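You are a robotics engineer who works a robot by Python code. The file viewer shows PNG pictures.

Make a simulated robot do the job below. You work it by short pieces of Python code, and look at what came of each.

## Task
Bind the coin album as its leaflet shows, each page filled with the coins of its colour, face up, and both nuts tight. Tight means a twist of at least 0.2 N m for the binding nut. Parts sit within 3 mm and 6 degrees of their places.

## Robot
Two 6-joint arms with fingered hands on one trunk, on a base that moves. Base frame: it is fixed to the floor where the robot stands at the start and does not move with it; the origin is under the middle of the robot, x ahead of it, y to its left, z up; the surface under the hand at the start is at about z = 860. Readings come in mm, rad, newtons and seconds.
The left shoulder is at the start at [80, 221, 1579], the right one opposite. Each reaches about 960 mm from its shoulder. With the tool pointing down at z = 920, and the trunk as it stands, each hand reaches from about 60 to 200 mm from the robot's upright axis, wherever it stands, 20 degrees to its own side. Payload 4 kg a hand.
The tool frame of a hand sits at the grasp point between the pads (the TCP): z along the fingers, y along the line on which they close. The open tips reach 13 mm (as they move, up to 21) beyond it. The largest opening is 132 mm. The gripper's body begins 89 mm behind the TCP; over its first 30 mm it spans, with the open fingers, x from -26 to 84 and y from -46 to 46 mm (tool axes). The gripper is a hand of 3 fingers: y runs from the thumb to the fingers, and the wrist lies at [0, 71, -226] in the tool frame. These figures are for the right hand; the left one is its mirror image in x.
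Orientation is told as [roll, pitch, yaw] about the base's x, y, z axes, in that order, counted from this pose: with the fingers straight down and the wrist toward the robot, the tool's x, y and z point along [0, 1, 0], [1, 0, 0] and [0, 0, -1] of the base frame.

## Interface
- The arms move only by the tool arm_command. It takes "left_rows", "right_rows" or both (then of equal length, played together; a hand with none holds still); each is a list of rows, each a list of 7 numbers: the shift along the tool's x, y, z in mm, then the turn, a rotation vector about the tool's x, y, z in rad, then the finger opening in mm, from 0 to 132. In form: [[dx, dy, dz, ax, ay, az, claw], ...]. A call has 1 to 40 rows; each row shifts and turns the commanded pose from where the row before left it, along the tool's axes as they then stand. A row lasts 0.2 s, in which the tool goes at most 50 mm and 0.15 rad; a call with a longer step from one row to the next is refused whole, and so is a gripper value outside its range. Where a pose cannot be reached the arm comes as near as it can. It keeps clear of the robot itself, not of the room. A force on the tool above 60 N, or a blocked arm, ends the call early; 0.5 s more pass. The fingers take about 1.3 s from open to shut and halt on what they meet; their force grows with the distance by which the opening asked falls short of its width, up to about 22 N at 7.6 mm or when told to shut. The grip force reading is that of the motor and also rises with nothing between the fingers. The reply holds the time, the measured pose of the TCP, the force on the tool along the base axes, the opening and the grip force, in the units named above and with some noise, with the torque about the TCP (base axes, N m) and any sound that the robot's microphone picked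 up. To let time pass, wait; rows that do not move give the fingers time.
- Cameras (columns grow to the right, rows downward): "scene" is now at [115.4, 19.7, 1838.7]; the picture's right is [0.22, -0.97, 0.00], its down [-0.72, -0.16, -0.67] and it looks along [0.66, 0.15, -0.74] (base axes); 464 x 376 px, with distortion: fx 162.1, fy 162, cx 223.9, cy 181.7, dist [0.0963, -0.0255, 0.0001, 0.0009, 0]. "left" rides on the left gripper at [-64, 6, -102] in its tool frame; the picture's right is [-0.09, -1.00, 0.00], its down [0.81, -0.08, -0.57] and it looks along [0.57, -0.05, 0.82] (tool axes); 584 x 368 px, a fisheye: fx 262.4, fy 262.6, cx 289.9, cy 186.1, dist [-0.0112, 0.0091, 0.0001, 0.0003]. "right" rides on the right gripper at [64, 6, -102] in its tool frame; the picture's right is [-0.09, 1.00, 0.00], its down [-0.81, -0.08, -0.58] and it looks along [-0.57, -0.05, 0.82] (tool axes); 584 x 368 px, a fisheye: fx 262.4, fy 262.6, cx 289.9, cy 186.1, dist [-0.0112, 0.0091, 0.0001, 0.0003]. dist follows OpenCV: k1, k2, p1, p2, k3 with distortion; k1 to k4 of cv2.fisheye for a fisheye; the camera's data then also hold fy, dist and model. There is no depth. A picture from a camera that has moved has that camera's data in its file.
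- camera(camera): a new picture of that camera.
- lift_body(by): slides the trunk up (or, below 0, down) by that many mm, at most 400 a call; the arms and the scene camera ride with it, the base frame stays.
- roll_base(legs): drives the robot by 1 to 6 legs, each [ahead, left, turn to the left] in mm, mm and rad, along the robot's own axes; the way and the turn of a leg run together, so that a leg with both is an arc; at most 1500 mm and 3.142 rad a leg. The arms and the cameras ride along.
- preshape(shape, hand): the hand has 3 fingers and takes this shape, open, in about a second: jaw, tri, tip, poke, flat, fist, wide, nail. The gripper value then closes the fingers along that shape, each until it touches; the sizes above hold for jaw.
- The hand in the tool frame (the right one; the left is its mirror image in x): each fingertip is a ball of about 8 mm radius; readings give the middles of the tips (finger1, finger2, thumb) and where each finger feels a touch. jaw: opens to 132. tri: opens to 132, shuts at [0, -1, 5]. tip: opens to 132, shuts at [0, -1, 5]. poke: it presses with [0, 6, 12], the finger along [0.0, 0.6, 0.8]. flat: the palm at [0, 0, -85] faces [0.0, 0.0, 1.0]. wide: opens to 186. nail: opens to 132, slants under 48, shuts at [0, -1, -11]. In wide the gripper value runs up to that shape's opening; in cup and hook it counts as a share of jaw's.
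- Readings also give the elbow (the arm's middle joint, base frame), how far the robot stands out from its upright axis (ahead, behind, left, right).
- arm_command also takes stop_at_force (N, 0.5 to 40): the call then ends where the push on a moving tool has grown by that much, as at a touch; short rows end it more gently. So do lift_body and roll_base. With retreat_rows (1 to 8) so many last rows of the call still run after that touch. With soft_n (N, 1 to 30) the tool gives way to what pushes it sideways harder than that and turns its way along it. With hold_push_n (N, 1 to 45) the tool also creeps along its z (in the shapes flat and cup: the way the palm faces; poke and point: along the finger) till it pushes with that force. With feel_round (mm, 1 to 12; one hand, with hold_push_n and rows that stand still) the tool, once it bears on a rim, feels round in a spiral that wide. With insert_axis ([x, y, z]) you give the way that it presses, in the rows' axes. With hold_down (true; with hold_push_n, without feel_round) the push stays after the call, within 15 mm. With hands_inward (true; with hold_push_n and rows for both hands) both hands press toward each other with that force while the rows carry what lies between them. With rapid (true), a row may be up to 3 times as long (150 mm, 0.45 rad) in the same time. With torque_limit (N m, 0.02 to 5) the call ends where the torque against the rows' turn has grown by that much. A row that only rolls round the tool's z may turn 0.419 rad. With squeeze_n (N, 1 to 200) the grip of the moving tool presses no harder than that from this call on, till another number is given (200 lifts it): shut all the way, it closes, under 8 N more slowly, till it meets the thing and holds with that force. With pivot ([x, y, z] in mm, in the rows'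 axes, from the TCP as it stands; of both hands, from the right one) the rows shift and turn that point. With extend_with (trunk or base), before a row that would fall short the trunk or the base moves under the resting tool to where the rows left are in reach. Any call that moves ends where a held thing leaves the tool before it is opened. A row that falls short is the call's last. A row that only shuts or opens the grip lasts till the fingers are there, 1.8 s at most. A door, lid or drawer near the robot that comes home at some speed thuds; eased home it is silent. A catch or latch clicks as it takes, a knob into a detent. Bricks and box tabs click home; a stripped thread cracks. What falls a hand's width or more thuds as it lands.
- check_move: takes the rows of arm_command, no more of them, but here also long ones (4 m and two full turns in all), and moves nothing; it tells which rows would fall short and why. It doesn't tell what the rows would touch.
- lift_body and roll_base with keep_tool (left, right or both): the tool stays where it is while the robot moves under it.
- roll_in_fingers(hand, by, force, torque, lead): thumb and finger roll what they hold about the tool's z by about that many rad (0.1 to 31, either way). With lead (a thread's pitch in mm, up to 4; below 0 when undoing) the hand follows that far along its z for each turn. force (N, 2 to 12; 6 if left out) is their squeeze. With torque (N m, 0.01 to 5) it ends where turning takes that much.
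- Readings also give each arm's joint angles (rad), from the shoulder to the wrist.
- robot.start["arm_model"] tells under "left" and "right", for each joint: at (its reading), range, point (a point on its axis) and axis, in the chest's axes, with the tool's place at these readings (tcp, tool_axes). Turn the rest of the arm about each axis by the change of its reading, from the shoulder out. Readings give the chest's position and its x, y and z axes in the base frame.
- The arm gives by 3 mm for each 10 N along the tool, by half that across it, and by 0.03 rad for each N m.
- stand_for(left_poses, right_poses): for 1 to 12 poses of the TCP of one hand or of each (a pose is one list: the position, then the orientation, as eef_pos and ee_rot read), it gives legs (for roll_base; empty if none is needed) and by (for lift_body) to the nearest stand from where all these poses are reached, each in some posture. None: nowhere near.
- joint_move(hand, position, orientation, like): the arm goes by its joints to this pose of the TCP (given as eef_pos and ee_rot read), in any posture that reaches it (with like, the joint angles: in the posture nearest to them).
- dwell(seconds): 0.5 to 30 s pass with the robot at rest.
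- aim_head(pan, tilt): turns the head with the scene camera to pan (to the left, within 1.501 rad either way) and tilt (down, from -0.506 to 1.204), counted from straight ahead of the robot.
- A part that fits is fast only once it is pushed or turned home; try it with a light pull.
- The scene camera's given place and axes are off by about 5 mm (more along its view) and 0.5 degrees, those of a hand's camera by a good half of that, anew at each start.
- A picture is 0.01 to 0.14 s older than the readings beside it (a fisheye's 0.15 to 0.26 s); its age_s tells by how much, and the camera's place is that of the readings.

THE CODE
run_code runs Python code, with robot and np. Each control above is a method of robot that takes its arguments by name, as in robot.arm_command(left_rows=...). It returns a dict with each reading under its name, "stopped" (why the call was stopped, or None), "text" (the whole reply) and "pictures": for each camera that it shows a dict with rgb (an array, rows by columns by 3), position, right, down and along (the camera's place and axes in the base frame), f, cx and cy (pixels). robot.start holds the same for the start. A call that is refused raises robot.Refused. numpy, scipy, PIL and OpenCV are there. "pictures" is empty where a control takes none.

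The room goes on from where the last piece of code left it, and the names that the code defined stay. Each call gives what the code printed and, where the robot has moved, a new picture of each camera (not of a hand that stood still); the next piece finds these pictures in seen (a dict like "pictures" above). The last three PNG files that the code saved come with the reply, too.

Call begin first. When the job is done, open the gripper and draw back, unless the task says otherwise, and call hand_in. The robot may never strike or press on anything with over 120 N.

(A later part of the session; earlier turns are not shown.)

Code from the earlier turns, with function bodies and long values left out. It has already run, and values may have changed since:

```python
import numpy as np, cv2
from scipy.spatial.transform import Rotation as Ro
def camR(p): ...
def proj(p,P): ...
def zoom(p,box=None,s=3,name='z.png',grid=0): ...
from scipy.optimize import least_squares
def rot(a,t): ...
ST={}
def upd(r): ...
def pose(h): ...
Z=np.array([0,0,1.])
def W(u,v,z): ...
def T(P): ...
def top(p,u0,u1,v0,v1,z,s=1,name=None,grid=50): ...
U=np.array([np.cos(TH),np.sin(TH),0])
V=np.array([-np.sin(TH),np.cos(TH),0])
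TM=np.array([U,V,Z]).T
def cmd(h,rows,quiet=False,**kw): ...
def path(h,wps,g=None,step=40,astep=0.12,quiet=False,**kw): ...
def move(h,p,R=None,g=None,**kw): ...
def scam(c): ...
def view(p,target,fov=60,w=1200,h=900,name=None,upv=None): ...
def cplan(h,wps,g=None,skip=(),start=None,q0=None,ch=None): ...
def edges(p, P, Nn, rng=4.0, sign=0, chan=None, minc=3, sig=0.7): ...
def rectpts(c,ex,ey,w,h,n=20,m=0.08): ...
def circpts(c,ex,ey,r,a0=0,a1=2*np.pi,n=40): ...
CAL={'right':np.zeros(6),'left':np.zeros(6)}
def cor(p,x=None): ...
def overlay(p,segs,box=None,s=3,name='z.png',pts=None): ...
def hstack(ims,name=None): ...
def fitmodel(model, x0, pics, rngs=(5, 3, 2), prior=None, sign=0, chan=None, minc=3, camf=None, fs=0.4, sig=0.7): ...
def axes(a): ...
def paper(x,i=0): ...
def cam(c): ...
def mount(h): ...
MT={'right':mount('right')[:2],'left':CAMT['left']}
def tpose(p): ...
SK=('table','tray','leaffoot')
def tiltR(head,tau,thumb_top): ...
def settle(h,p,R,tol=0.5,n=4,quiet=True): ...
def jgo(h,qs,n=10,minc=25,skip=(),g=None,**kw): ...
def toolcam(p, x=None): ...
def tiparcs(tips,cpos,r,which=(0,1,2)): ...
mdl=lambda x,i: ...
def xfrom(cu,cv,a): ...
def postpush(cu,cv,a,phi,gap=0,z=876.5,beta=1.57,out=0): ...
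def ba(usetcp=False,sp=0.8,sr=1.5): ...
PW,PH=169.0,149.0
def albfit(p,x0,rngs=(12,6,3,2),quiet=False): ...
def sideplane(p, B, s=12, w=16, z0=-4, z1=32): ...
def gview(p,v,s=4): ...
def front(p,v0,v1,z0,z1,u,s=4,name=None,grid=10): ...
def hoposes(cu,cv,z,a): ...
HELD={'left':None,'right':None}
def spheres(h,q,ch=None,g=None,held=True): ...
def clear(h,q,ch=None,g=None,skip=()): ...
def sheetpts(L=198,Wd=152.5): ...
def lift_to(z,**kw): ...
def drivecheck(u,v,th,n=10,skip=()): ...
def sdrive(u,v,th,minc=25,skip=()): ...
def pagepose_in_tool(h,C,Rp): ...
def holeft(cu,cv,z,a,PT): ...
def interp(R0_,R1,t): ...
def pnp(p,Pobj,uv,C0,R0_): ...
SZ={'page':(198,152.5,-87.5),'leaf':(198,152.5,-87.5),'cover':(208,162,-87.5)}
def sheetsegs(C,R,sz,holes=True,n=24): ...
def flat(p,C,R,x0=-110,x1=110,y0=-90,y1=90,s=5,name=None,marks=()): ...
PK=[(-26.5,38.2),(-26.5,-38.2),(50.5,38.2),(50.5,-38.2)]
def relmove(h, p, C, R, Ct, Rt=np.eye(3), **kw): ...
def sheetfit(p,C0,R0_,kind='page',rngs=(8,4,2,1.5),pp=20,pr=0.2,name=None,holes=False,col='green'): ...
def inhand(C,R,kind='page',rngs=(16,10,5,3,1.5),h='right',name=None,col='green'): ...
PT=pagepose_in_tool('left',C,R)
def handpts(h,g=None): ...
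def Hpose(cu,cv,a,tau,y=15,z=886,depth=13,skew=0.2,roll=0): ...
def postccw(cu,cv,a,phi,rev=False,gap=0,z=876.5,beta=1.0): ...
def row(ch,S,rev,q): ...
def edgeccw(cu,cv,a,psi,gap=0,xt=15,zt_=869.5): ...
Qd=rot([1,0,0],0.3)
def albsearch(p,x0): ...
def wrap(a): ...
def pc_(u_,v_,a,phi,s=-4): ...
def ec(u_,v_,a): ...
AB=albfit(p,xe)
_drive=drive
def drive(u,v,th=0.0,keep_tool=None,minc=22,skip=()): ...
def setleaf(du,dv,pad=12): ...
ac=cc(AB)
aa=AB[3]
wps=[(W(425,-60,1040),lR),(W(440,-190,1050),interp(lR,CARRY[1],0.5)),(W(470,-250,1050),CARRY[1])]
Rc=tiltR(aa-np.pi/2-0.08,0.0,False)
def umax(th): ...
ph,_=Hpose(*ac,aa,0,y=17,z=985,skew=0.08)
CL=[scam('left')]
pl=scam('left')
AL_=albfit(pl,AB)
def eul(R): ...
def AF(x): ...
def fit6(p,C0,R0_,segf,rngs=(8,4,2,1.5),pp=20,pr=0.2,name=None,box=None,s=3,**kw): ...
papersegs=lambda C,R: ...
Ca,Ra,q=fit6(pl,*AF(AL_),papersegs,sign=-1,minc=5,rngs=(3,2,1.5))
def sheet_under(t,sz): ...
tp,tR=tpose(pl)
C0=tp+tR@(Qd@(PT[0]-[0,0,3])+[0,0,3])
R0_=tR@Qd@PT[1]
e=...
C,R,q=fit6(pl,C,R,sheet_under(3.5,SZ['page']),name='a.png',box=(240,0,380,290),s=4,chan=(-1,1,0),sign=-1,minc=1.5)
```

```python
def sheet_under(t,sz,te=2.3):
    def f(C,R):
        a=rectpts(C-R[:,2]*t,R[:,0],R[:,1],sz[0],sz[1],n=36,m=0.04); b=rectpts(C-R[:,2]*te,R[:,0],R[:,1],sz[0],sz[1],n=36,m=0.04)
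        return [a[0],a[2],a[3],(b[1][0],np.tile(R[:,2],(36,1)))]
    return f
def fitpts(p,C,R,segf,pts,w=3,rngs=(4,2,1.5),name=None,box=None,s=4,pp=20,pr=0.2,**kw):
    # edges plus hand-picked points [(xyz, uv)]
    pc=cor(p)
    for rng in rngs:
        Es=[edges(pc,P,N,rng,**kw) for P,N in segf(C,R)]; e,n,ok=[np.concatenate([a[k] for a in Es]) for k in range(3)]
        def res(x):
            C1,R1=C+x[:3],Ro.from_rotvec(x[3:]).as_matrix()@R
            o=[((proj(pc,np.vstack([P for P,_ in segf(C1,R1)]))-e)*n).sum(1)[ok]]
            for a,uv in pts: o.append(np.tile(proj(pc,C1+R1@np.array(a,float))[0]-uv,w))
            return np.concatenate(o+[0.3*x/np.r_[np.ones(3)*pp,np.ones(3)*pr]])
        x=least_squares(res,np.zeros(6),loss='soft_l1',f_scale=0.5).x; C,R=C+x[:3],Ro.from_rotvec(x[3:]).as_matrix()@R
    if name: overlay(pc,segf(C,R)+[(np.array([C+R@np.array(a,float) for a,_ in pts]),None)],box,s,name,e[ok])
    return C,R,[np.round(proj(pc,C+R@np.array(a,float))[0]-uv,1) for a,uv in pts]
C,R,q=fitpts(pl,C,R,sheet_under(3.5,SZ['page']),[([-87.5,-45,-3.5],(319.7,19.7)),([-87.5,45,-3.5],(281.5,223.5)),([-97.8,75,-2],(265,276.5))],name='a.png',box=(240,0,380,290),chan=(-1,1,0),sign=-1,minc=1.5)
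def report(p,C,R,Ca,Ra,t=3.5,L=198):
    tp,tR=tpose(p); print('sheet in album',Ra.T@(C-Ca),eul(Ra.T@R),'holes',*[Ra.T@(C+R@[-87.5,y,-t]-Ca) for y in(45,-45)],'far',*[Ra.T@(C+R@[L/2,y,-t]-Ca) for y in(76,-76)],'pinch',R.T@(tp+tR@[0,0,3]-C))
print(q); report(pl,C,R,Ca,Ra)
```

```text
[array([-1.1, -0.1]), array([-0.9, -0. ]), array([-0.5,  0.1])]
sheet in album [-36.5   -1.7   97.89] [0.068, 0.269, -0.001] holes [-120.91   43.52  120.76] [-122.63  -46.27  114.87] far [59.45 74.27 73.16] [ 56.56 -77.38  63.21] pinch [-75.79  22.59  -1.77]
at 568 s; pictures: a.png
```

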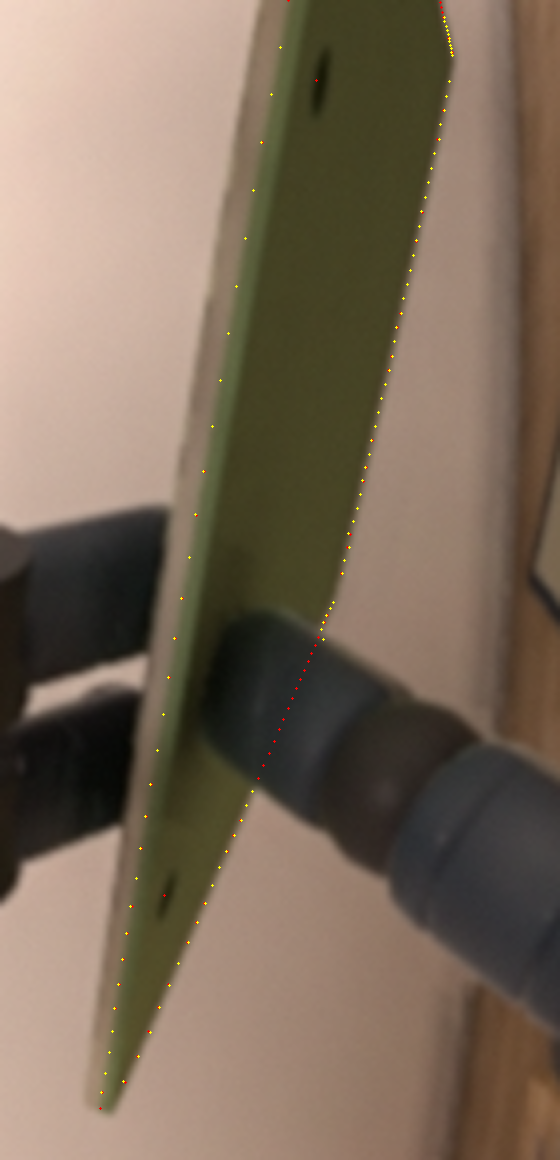

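```python
HELD['left']=None
lp_,lR=pose('left'); tp,tR=tpose(pl); off=lp_-tp
pin=tp+tR@[0,0,3]; print('pinch in album',Ra.T@(pin-Ca))
R0h=rot(Ra[:,0],-0.068)@lR; Ra0=AF(AL_)[1]
def hp(x,y,z,tau,roll=0,yaw=0):
    R_=rot(Z,yaw)@rot(Ra0[:,0],roll)@rot(Ra0[:,1],tau)@R0h; return Ca+off+Ra0@[x,y,z]-R_@[0,0,3],R_
wps=[hp(-76,22,110,0.2),hp(-76,22,84,0.2),hp(-80,22,65,0.3),hp(-83,22,50,0.4),hp(-84,22,38,0.47)]
print(cplan('left',wps,skip=SK))
r=path('left',wps[:2],step=8,astep=0.05)
r=path('left',wps[2:],step=3,astep=0.03,stop_at_force=5)
pl=scam('left'); CL.append(pl); zoom(pl,(150,0,450,368),3,'a.png',grid=50);
```

```text
pinch in album [-109.59   21.03  117.83]
{'err': np.float64(0.0), 'margin': np.float64(0.85), 'clear': (35.6, 'c02', 19), 'q': array([-0.51,  0.34,  0.  ,  1.22,  0.11, -1.15, -0.03]), 'jump': np.float64(0.13)}
t=570.9 left T=[ 720.2 -474.5  951.6] rpy=[-0.402, -1.362, -0.172] F=[ 0.  -0.3 -0.7] w=8.4 gf=21.8  left_touch=[[-12.0, 1.5, 2.3], [12.1, 1.4, 2.0], [-0.1, -2.5, 3.1]]
t=574.8 left T=[ 712.4 -471.2  905.6] rpy=[-0.221, -1.104, -0.343] F=[-0.3 -0.6 -0.3] w=8.8 gf=21.8  left_touch=[[-11.0, -0.9, 2.7], [11.8, 2.2, 3.6], [-0.4, -4.2, 0.8]]
at 575 s; pictures: scene, left, a.png
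```

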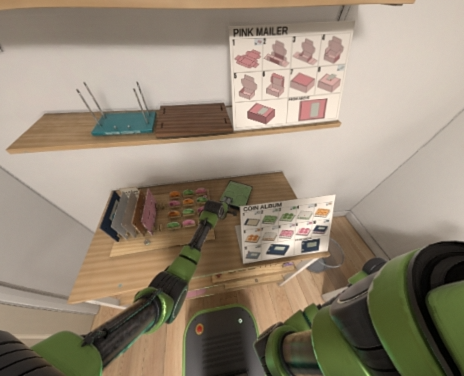

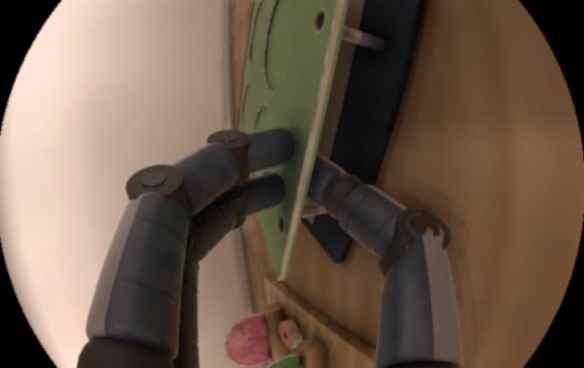

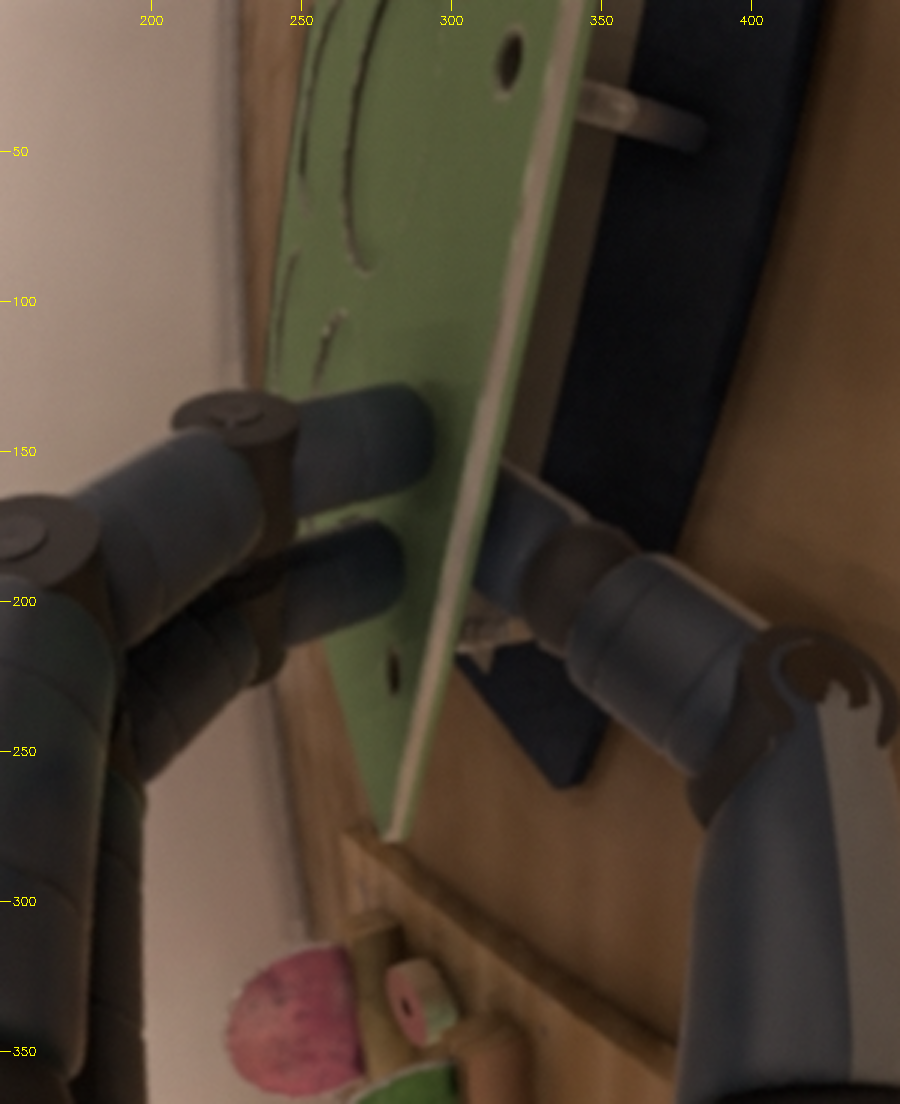

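```python
Ct,Rt=AF(AB); Ct=Ct.copy(); Ct[2]=864.8
pc=CL[1]; CAL['left']=np.zeros(6)
Dm=Rt@Ra.T; newpos=Ct+Dm@(pc['position']-Ca); Cc=camR(pc)
CAL['left']=np.r_[Cc.T@(newpos-pc['position']),1000*Ro.from_matrix(Cc.T@Dm@Cc).as_rotvec()]; print(CAL['left'])
albfit(CL[0],AB); albfit(CL[1],AB)
def sheet_top(sz,holes=True,n=30):
    def f(C,R):
        a=rectpts(C,R[:,0],R[:,1],sz[0],sz[1],n=n,m=0.04)
        a=[(P,np.tile(R[:,2]*(1 if i!=1 else -1),(n,1))+N*0.01) for i,(P,N) in enumerate(a)]
        if holes:
            for y in (-45,45): a+=circpts(C+R@[-87.5,y,0],R[:,0],R[:,1],4.0,n=16)
        return a
    return f
tp,tR=tpose(pl); pin=tp+tR@[0,0,3]
R=rot(Rt[:,1],0.19)@Rt; C=pin-R@[-84,17,-1.7]
C,R,e=pnp(cor(pl),[[-87.5,-45,0],[-87.5,45,0],[-97.8,75,0],[-84,17,-1.7],[-26.5,-5.7,0]],[[319.3,20.3],[280.3,224],[277,279],proj(cor(pl),pin)[0],[272,89]],C,R); print(e)
C,R,q=fit6(pl,C,R,sheet_top(SZ['page']),rngs=(3,2,1.5),name='a.png',box=(220,0,400,290),s=4,chan=(-1,1,0),sign=-1,minc=1.5); print(q); report(pl,C,R,Ct,Rt)
def postview(p,Ca,Ra,name=None,z1=48):
    return hstack([sideplane(cor(p),Ca+Ra@[-87.5,y,0],s=14,w=30,z0=-6,z1=z1) for y in (45,-45)],name)
postview(pl,Ct,Rt,'b.png');
```

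```text
[ 2.32 -0.23  8.15 -5.36  0.73  2.27]
album [ 799.24 -540.21  864.68] 1.069 [(78, 78, 0.01)]
album [ 799.14 -539.64  864.78] 1.069 [(79, 77, 0.09)]
4.859539650217641
(67, 58, 0.23)
sheet in album [-8.73  5.81 17.09] [0.001, 0.215, -0.005] holes [-94.72  51.28  32.33] [-95.21 -38.72  32.28] far [87.67 81.3  -7.37] [ 86.84 -70.7   -7.46] pinch [-86.95   9.61   2.7 ]
at 575 s; pictures: a.png, b.png
```

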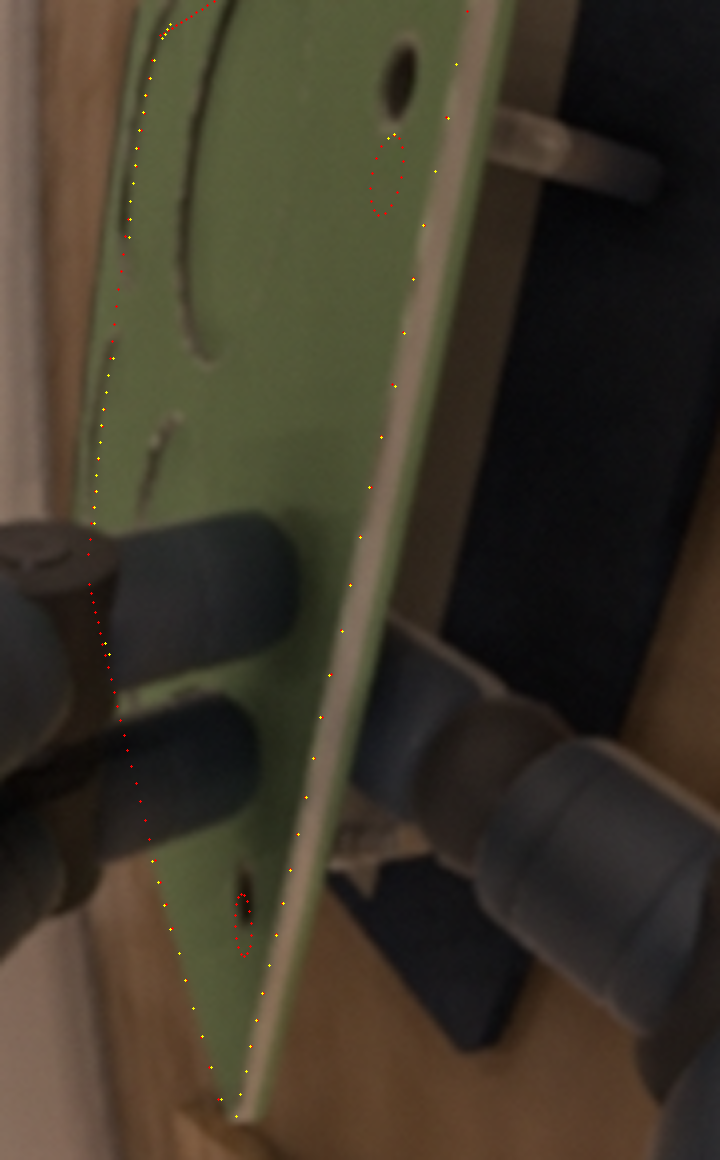

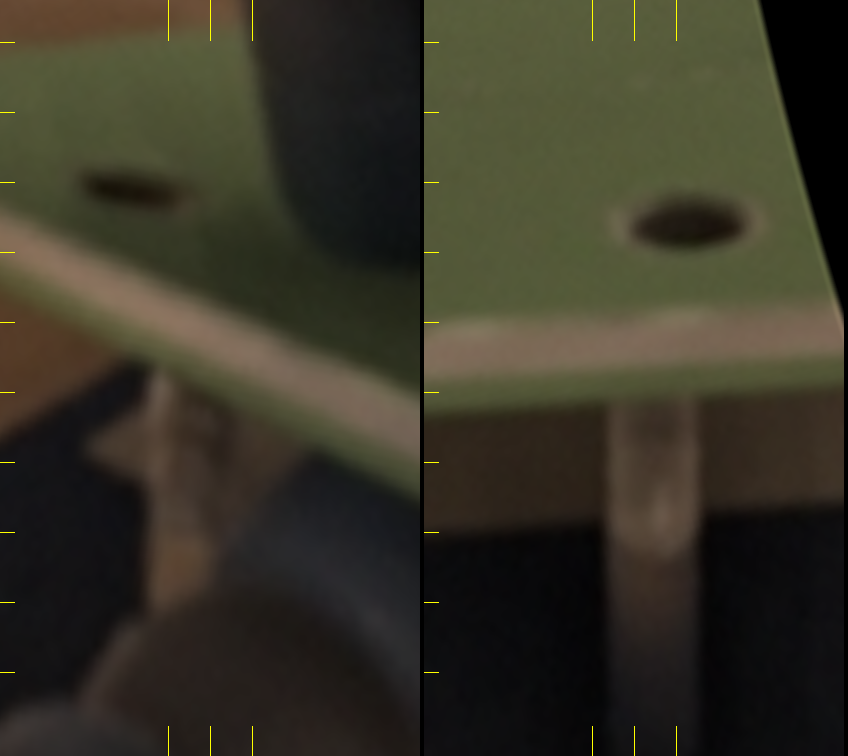

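```python
def bearings(p,Ca,Ra,far,near,s=14,w=30):
    # far/near: (hole px, post px) in the two panels of postview -> page offset from the posts
    o=np.array(cor(p)['position']); A=[];b=[];pb=[]
    for y,(hx,px) in ((45,far),(-45,near)):
        d=Ca+Ra@[-87.5,y,0]-o; d[2]=0; d/=np.linalg.norm(d); rt=Ra.T@np.cross(d,Z); A.append(rt[:2]); b.append((hx-px)/s); pb.append((px-(0 if y>0 else w*s+4))/s-w/2)
    x=np.linalg.solve(np.array(A),np.array(b)); xa_=np.linalg.solve(np.array(A),np.array(pb)); print('page offset',x,'album offset',xa_); return x,xa_
dx,da=bearings(pl,Ct,Rt,(134,194),(688,654))
Ct=Ct+Rt[:,:2]@da
lp_,lR=pose('left'); tg=lp_-Rt[:,:2]@dx*0.95
move('left',tg,lR,step=2); settle('left',tg,lR,quiet=False)
pl=scam('left'); postview(pl,Ct,Rt,'b.png');
```

```text
page offset [-8.44 -1.64] album offset [-3.07 -1.14]
t=576.9 left T=[ 721.3 -473.9  905.8] rpy=[-0.221, -1.104, -0.345] F=[-1.2 -0.6  0.4] w=8.2 gf=21.6  left_touch=[[-10.8, 0.3, 5.1], [12.1, 1.7, 4.0], [-1.4, -4.7, 1.4]]
settled [-0.49 -0.7   1.3 ]
at 580 s; pictures: scene, left, b.png
```

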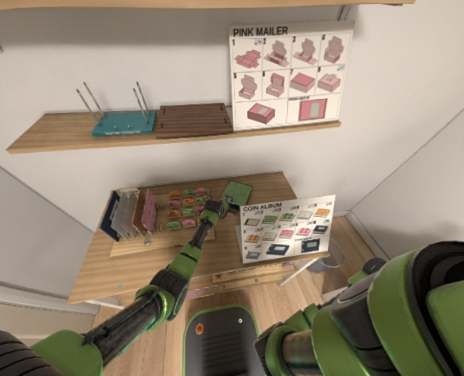

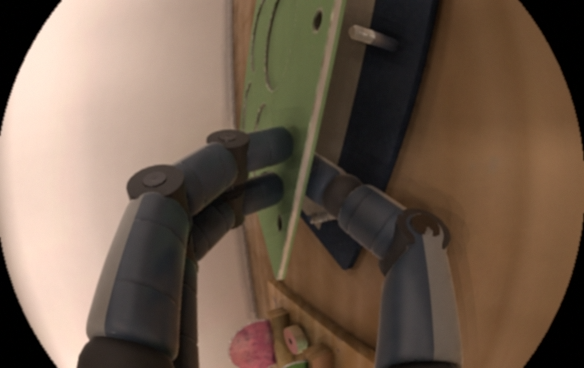

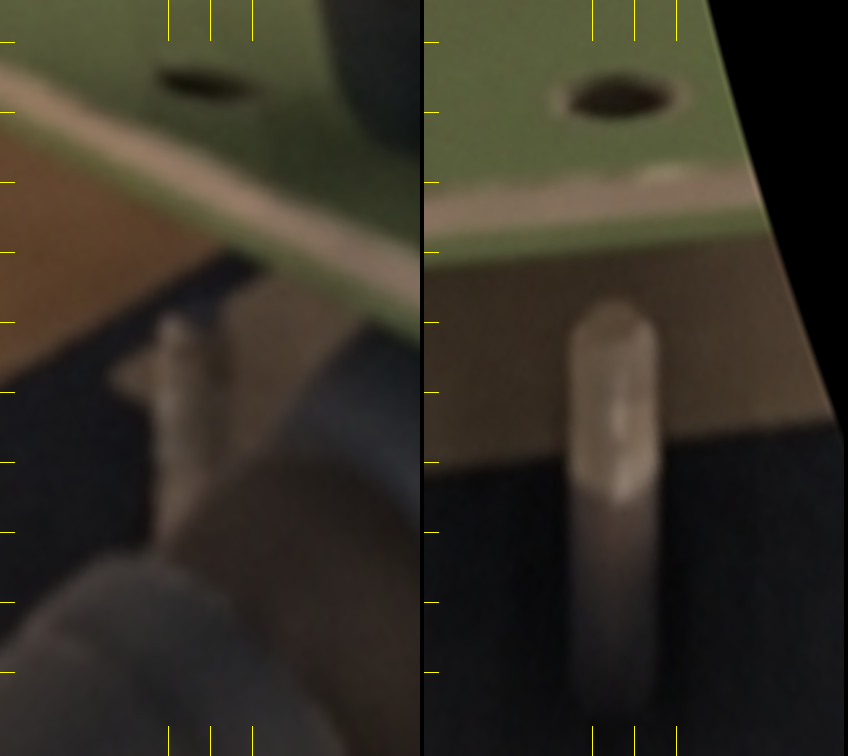

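```python
dx,da=bearings(pl,Ct,Rt,(208,198),(620,615)); Ct=Ct+Rt[:,:2]@da
lp_,lR=pose('left'); tg=lp_-Rt[:,:2]@dx*0.7-Z*10
move('left',tg,lR,step=2,stop_at_force=3)
pl=scam('left'); postview(pl,Ct,Rt,'b.png');
```

```text
page offset [ 0.57 -0.44] album offset [0.19 1.34]
t=581.5 left T=[ 720.4 -475.4  896. ] rpy=[-0.218, -1.11, -0.35] F=[0.  0.4 1.2] w=8.0 gf=22.2  left_touch=[[-11.3, 1.3, 4.6], [13.1, 3.4, 4.8], [-0.2, -4.6, -0.3]]
at 582 s; pictures: scene, left, b.png
```

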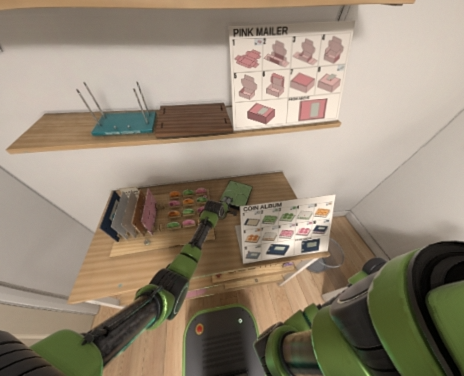

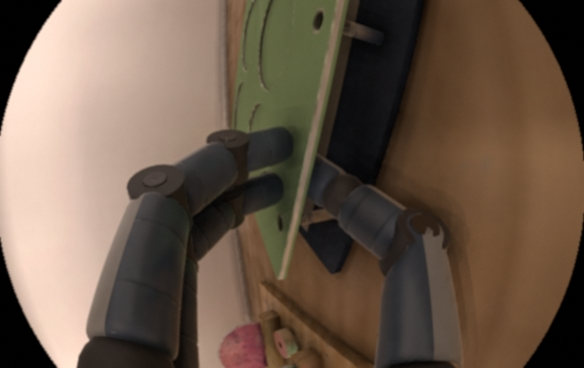

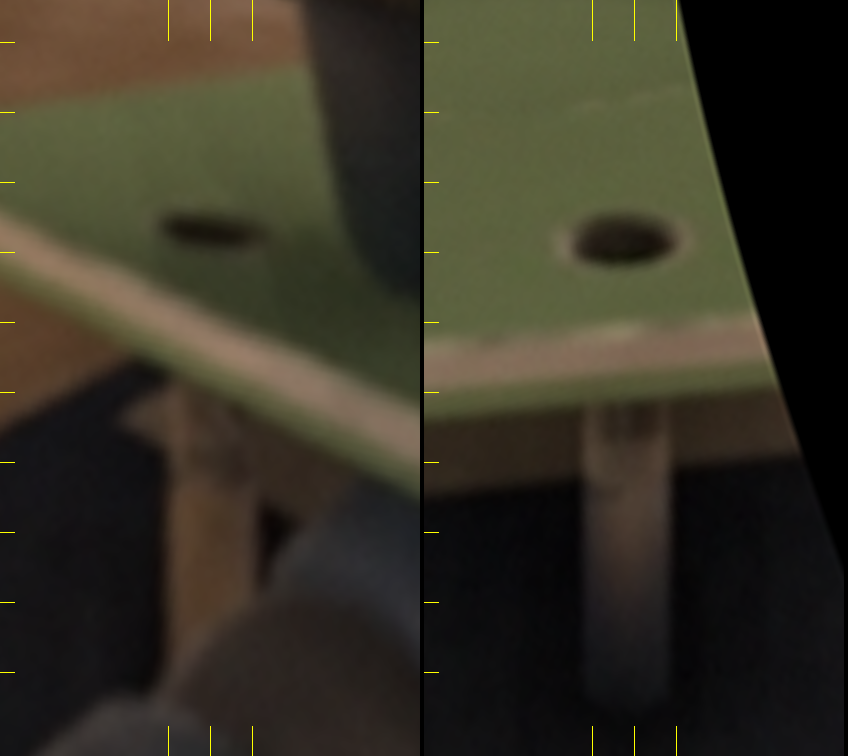

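```python
lp_,lR=pose('left')
r=move('left',lp_-Z*7,lR,step=1,stop_at_force=3)
pl=scam('left'); postview(pl,Ct,Rt,'b.png');
```

```text
t=584.1 left T=[ 720.8 -474.7  892.5] rpy=[-0.218, -1.111, -0.35] F=[-0.5 -0.9  1.8] w=8.0 gf=22.2 STOP stopped in row 7 (left hand): the force on the tool changed by as much as was asked; the commanded pose now li left_touch=[[-11.1, 0.9, 5.6], [12.1, 2.9, 5.5], [0.1, -4.3, 0.1]]
at 585 s; pictures: scene, left, b.png
```

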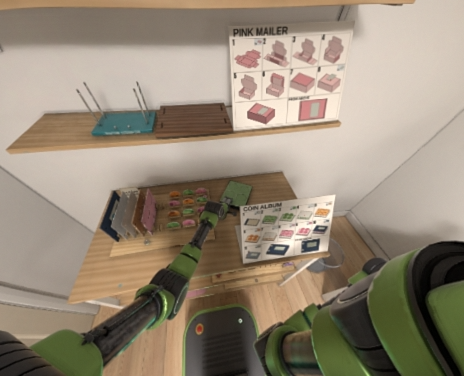

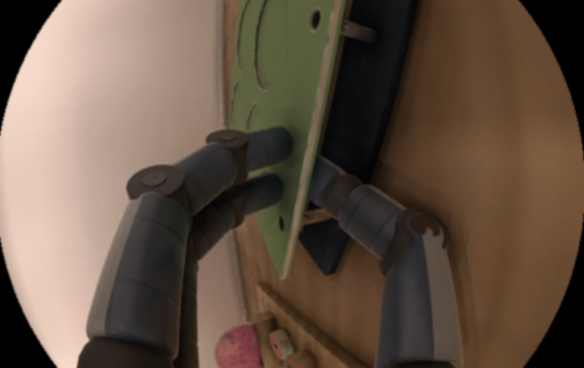

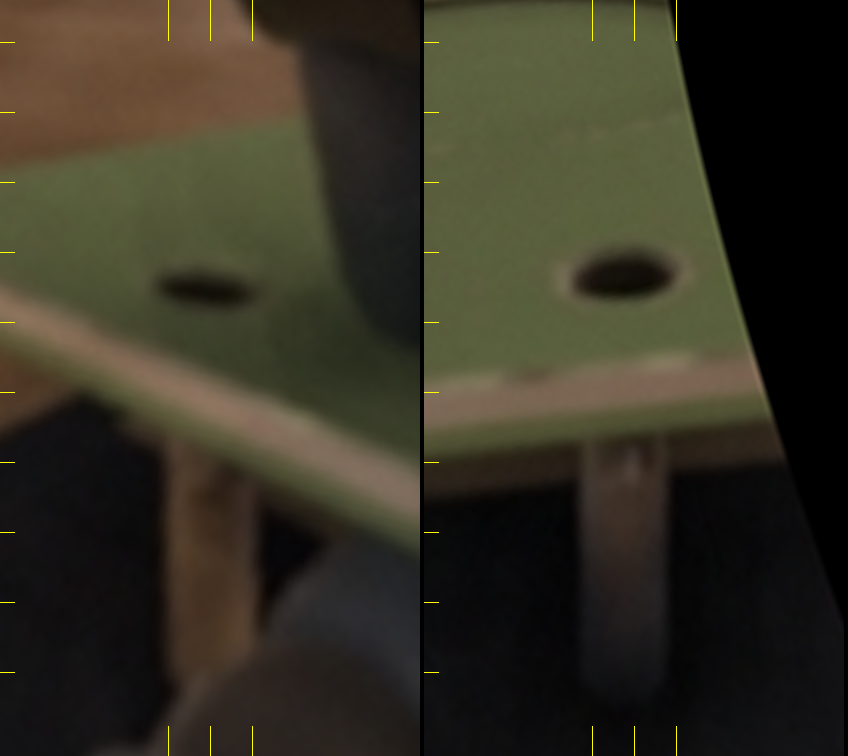

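```python
def pvpix(p,Ca,Ra,y,X,Y,s=14,w=30,z1=48):
    o=np.array(cor(p)['position']); B=Ca+Ra@[-87.5,y,0]; d=B-o; d[2]=0; d/=np.linalg.norm(d); rt=np.cross(d,Z)
    return proj(cor(p),B+rt*((X-(0 if y>0 else w*s+4))/s-w/2)+Z*(z1-Y/s))[0]
def topsegs(sz,pockets=False,n=30):
    def f(C,R):
        a=rectpts(C,R[:,0],R[:,1],sz[0],sz[1],n=n,m=0.04)
        return [a[0],a[1],a[2],a[3]]
    return f
hf=pvpix(pl,Ct,Rt,45,206,290); hn=pvpix(pl,Ct,Rt,-45,623,274)
R=rot(Rt[:,1],0.135)@Rt; C=Ct+Rt@[-87.5,0,28.5]-R@[-87.5,0,0]
C,R,q=fitpts(pl,C,R,topsegs(SZ['page']),[([-87.5,-45,0],hn),([-87.5,45,0],hf)],w=12,rngs=(4,3,2,1.5),name='a.png',box=(220,0,430,290),chan=(-1,1,0),sign=-1,minc=1.2)
print(q); report(pl,C,R,Ct,Rt)
hstack([flat(pl,C,R,s=4,marks=[(x,y,32.3) for x,y in PK]+[(-87.5,45,4),(-87.5,-45,4)]),flat(pl,Ct,Rt,-120,-40,s=4)],'b.png');
```

```text
[array([-0., -0.]), array([-0.1,  0. ])]
sheet in album [-0.28  0.46 17.43] [-0.016, 0.117, -0.003] holes [-87.52  45.7   23.49] [-87.66 -44.29  24.88] far [97.74 76.07  1.21] [ 97.51 -75.91   3.56] pinch [-82.96  18.29  -0.1 ]
at 585 s; pictures: a.png, b.png
```

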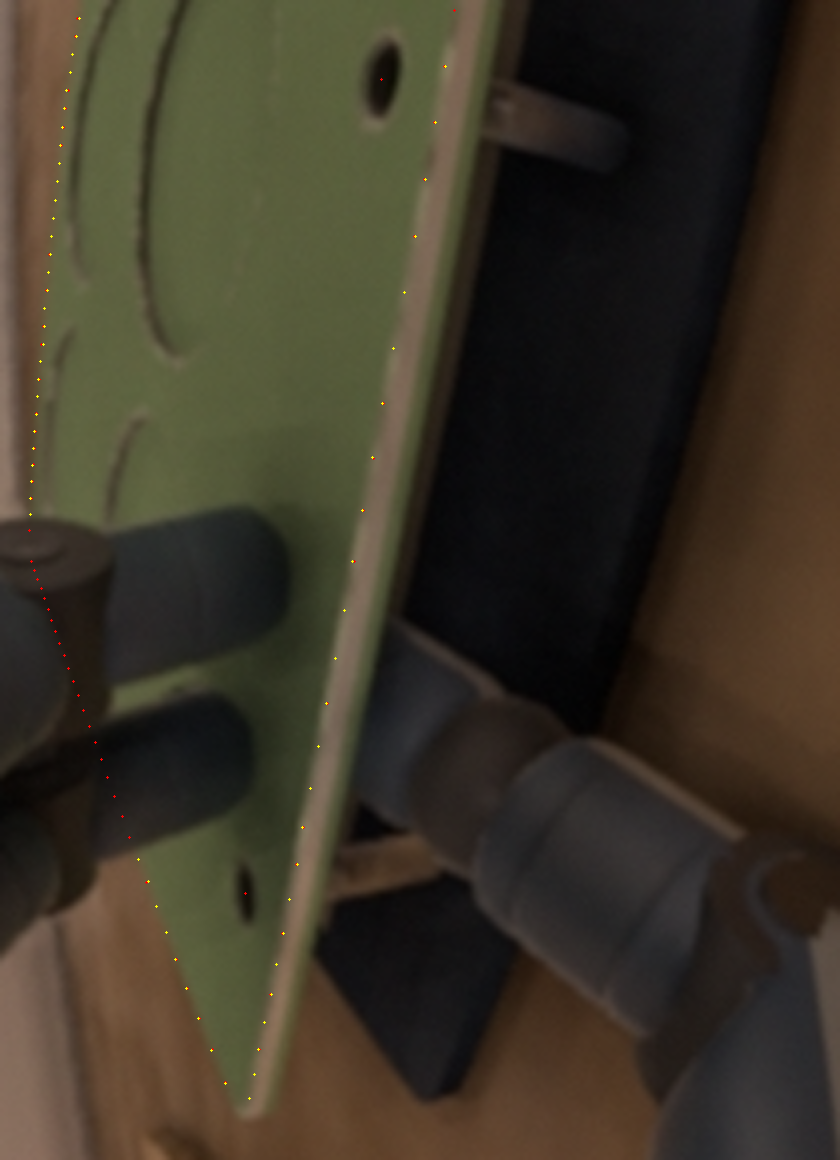

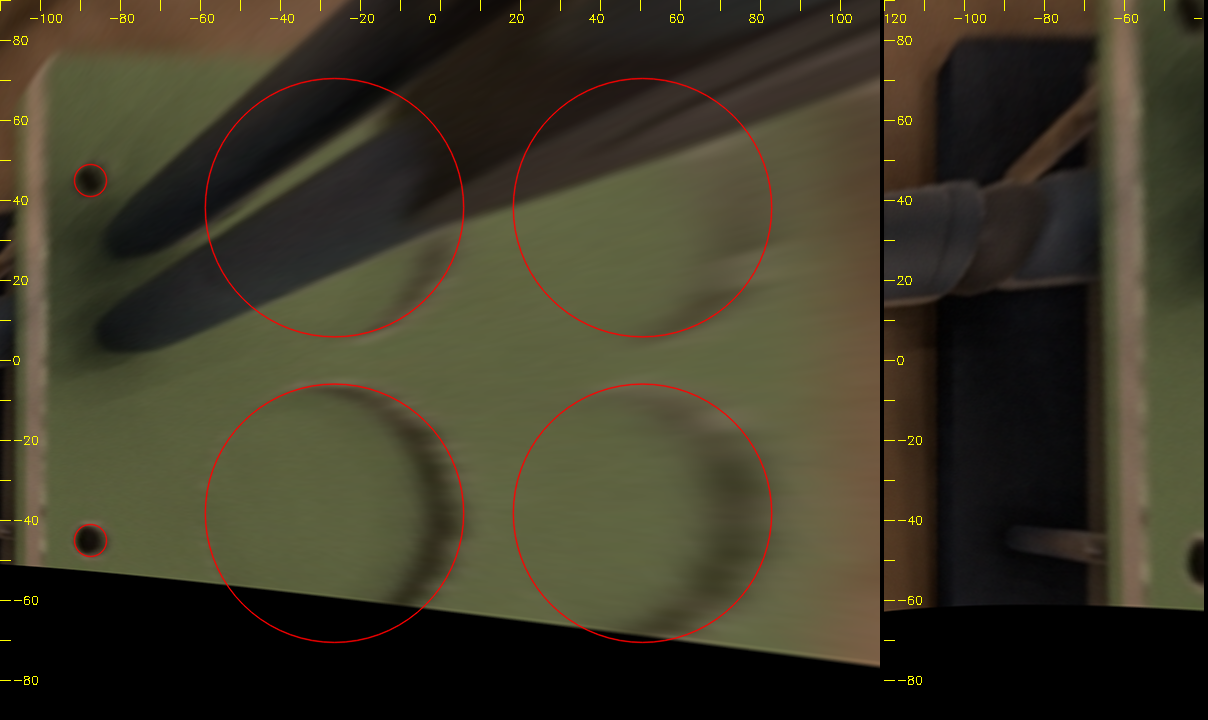

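```python
import inspect
pl=cam('left'); 
from PIL import Image
Image.fromarray(pl['rgb']).resize((584*2,368*2),Image.BICUBIC).save('l.png')
postview(pl,Ct,Rt,'pv.png')
ps=cam('scene')
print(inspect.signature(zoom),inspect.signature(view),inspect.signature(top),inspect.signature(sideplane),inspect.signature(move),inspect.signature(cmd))
Image.fromarray(ps['rgb']).resize((464*2,376*2),Image.BICUBIC).save('s.png')
print(T(pose('left')[0]), ST.keys())
```

```text
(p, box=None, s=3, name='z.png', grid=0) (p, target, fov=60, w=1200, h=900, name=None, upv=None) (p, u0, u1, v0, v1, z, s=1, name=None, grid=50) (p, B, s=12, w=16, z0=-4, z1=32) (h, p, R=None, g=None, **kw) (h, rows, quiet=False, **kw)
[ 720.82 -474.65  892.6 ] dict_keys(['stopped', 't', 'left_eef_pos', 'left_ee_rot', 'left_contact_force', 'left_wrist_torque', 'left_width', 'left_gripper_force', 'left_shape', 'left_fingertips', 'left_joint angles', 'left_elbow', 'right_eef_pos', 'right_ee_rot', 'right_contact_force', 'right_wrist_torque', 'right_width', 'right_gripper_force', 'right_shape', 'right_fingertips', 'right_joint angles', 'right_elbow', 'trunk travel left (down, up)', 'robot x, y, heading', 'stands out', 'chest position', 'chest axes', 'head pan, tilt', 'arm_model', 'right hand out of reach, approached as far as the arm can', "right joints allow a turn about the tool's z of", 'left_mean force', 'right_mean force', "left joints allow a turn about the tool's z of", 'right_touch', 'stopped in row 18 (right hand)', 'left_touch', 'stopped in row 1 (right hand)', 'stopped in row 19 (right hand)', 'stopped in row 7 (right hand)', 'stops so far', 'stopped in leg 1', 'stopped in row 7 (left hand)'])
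at 585 s; pictures: l.png, pv.png, s.png
```

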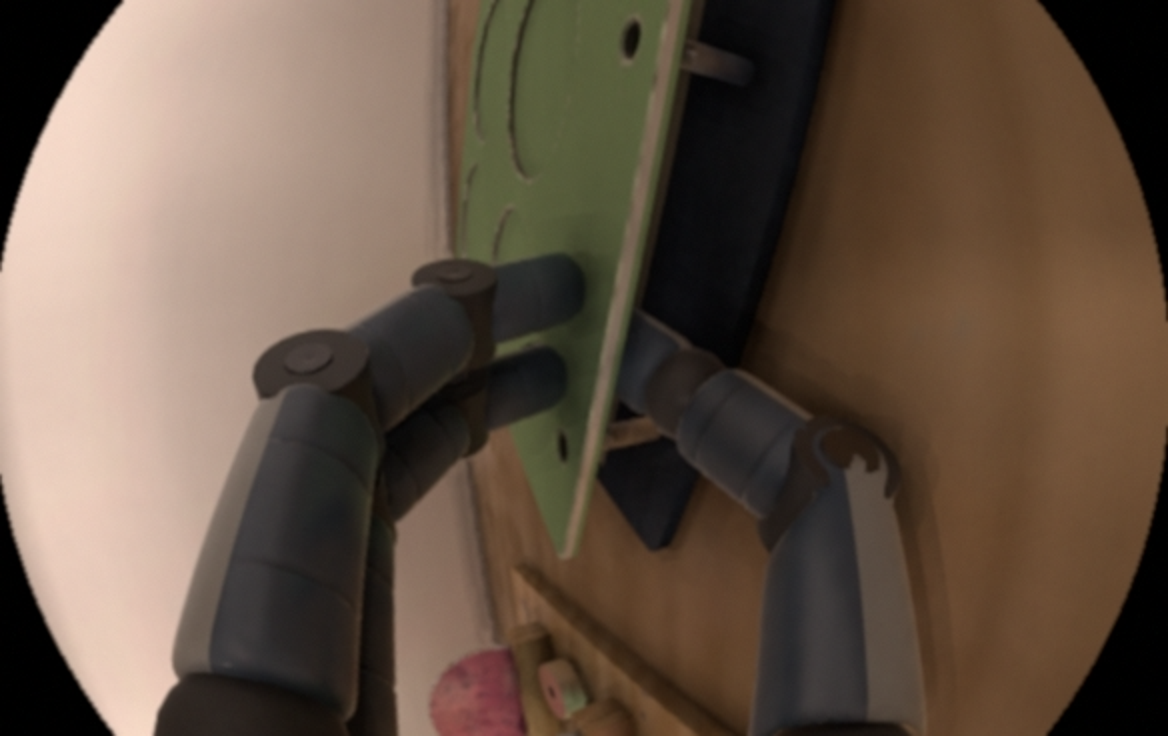

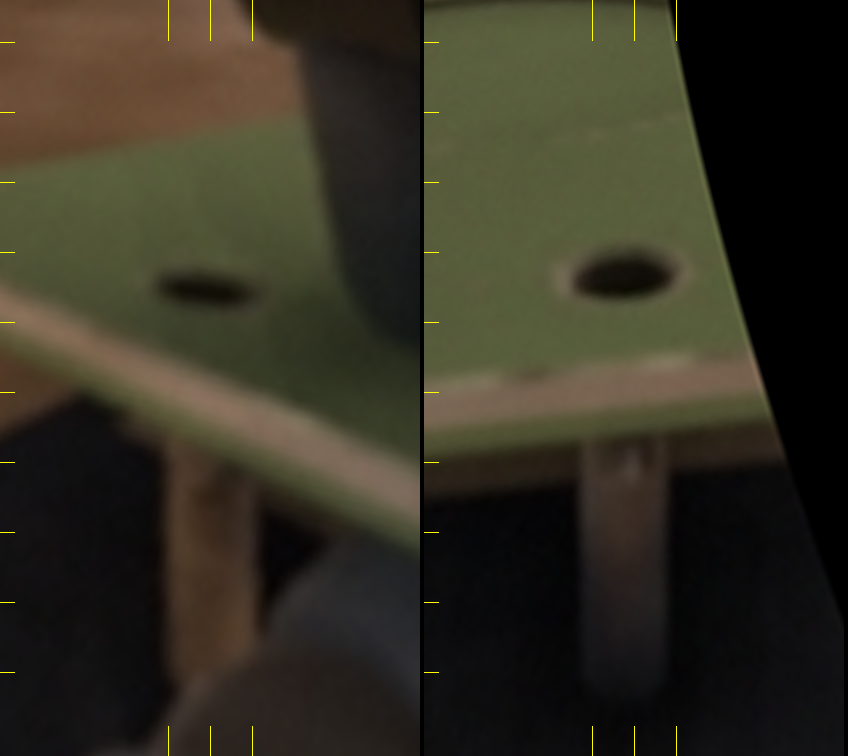

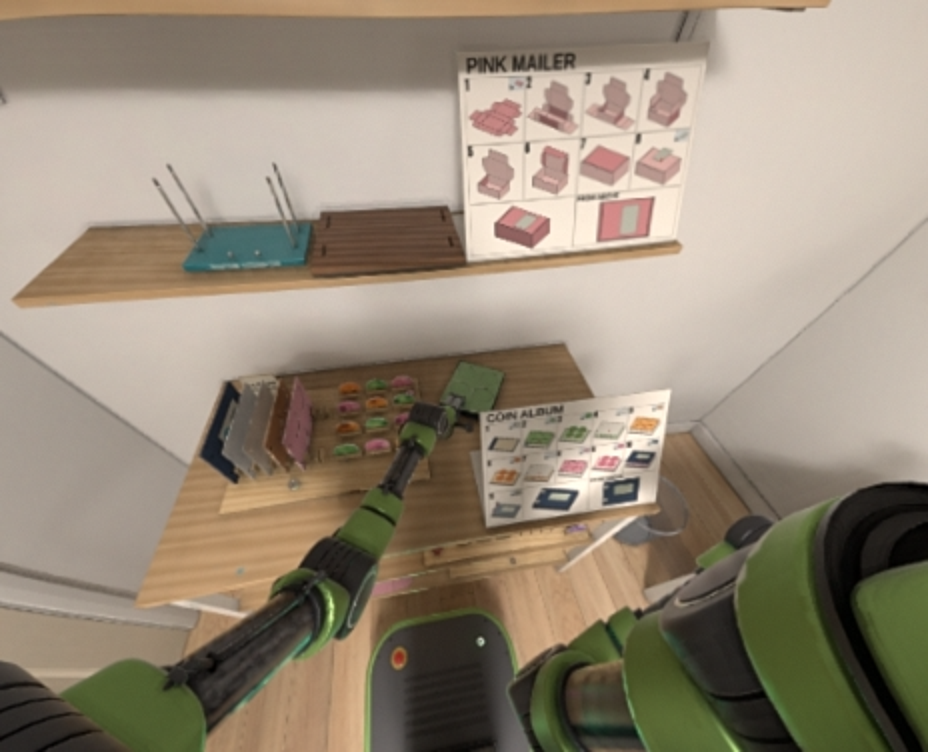

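```python
p,R_=pose('left')
print(ST['left_contact_force'],ST['left_fingertips'])
r=move('left',p+[0,0,-2.5],R_,step=1.3,stop_at_force=5)
pl=cam('left'); postview(pl,Ct,Rt,'pv.png')
C,R=sheetfit(pl,C,R); report(pl,C,R,Ct,Rt)
print(ST['left_contact_force'],ST['left_wrist_torque'],ST.get('left_touch'))
```

```text
[0.9, -0.8, 1.9] [[-12.5, 5.4, 2.7], [12.1, 7.7, 3.5], [0.1, -9.8, 1.6]]
t=585.4 left T=[ 720.9 -474.7  892.1] rpy=[-0.219, -1.112, -0.349] F=[-0.4  0.1  3.5] w=8.0 gf=22.0  left_touch=[[-9.2, 1.6, 6.2], [11.6, 3.2, 4.2], [-0.3, -3.6, -0.7]]
sheet [ 779.67 -533.35  882.09] rpy [-0.017, 0.12, -0.503] [(76, 76, 0.1)]
sheet in album [-3.21 -4.06 17.29] [-0.017, 0.12, -0.001] holes [-90.56  40.93  23.52] [-90.43 -49.06  25.05] far [94.55 71.81  0.68] [ 94.77 -80.17   3.27] pinch [-80.5   21.87  -1.39]
[-0.4, -0.2, 3.5] [0.05, -0.11, -0.07] [[-9.2, 1.6, 6.2], [11.6, 3.2, 4.2], [-0.3, -3.6, -0.7]]
at 585 s; pictures: scene, pv.png
```

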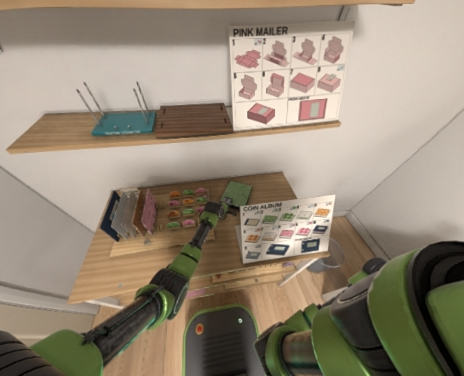

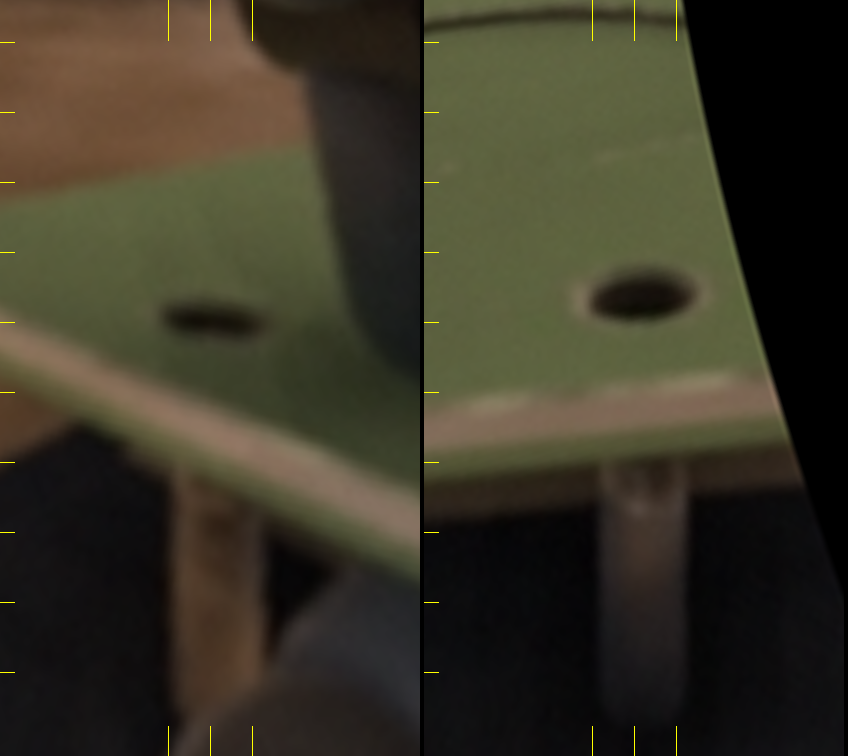

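```python
def ft(h,n=4,g=None):
    Fs=[];Ts=[]
    for i in range(n):
        r=robot.dwell(seconds=0.5); upd(r)
        Fs.append(r.get(h+'_mean force',r[h+'_contact_force'])); Ts.append(r[h+'_wrist_torque'])
    return np.mean(Fs,0),np.mean(Ts,0),np.std(Fs,0),np.std(Ts,0)
a1=ft('left'); print(a1)
p1,R1=pose('left'); print(T(p1))
cmd('left',[list(R1.T@np.array([0,0,2.5]))+[0,0,0,0]])
a0=ft('left'); print(a0); print(T(pose('left')[0]))
dF=a1[0]-a0[0]; dT=a1[1]-a0[1]; print(Rt.T@dF,Rt.T@dT)
pl=cam('left'); postview(pl,Ct,Rt,'pv.png')
```

```text
(array([-0.02, -0.34,  4.42]), array([ 0.01, -0.09, -0.01]), array([0.11, 0.22, 0.34]), array([0.01, 0.02, 0.03]))
[ 718.9  -473.91  891.6 ]
t=587.8 left T=[ 718.9 -473.8  891.9] rpy=[-0.218, -1.11, -0.349] F=[-1.4 -0.9  1.3] w=8.0 gf=21.8  left_touch=[[-10.0, 2.0, 6.0], [11.9, 2.6, 5.1], [0.0, -4.7, -0.1]]
(array([ 0.54, -0.95,  1.52]), array([ 0.03, -0.21,  0.  ]), array([0.18, 0.24, 0.23]), array([0.02, 0.02, 0.01]))
[ 718.65 -472.87  892.2 ]
[-0.49  0.67  2.91] [-0.    0.12 -0.01]
at 590 s; pictures: scene, pv.png
```

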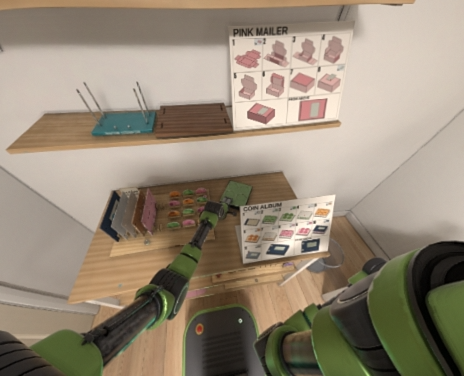

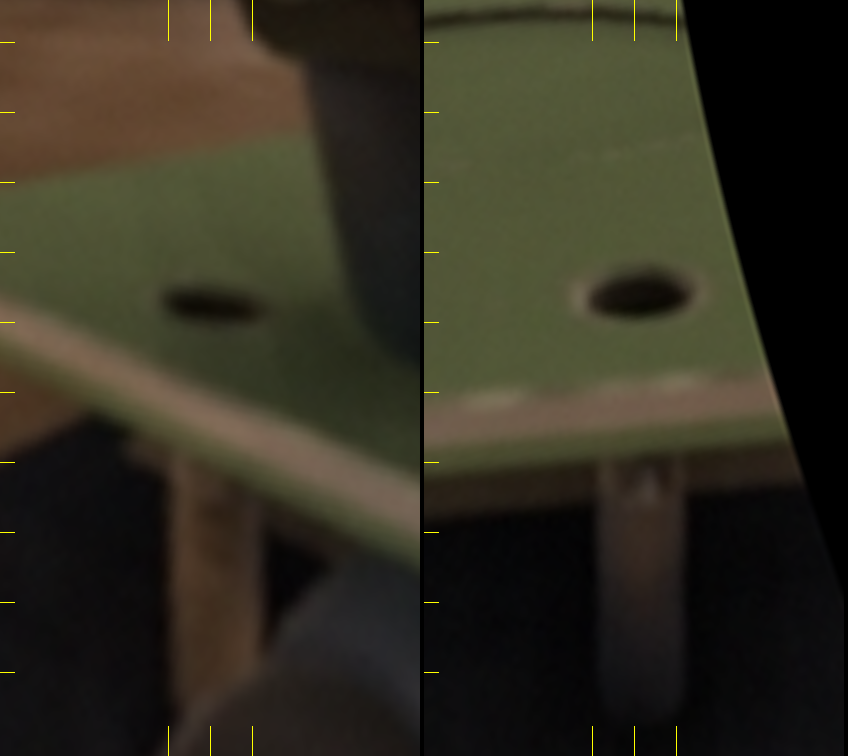

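```python
p,R_=pose('left'); ey=Rt[:,1]
pin=p+R_@[0,0,3]
R2=rot(ey,0.12)@R_; 
r=move('left',pin-R2@[0,0,3]+[0,0,0.5],R2,astep=0.04)
a0=ft('left',2); print(a0[:2])
pl=cam('left'); postview(pl,Ct,Rt,'pv.png'); Image.fromarray(pl['rgb']).resize((584*2,368*2),Image.BICUBIC).save('l.png')
C,R=sheetfit(pl,C,R); report(pl,C,R,Ct,Rt)
```

```text
t=590.9 left T=[ 720.3 -473.6  894.1] rpy=[-0.184, -0.996, -0.377] F=[-1.5  0.6  2.1] w=8.3 gf=22.1  left_touch=[[-8.2, 4.1, 9.8], [14.6, 5.7, 9.7], [-1.0, -5.3, -0.8]]
(array([-0.85,  0.05,  1.93]), array([ 0.15, -0.38,  0.01]))
sheet [ 759.81 -541.03  892.04] rpy [0.03, 0.175, -0.419] [(51, 48, 0.1)]
sheet in album [-16.92 -20.35  27.24] [0.03, 0.175, 0.083] holes [-106.92   17.38   40.32] [-99.9  -72.31  37.67] far [73.69 63.55  8.85] [ 85.55 -87.92   4.37] pinch [-60.88  42.86 -11.08]
at 592 s; pictures: scene, left, pv.png, l.png
```

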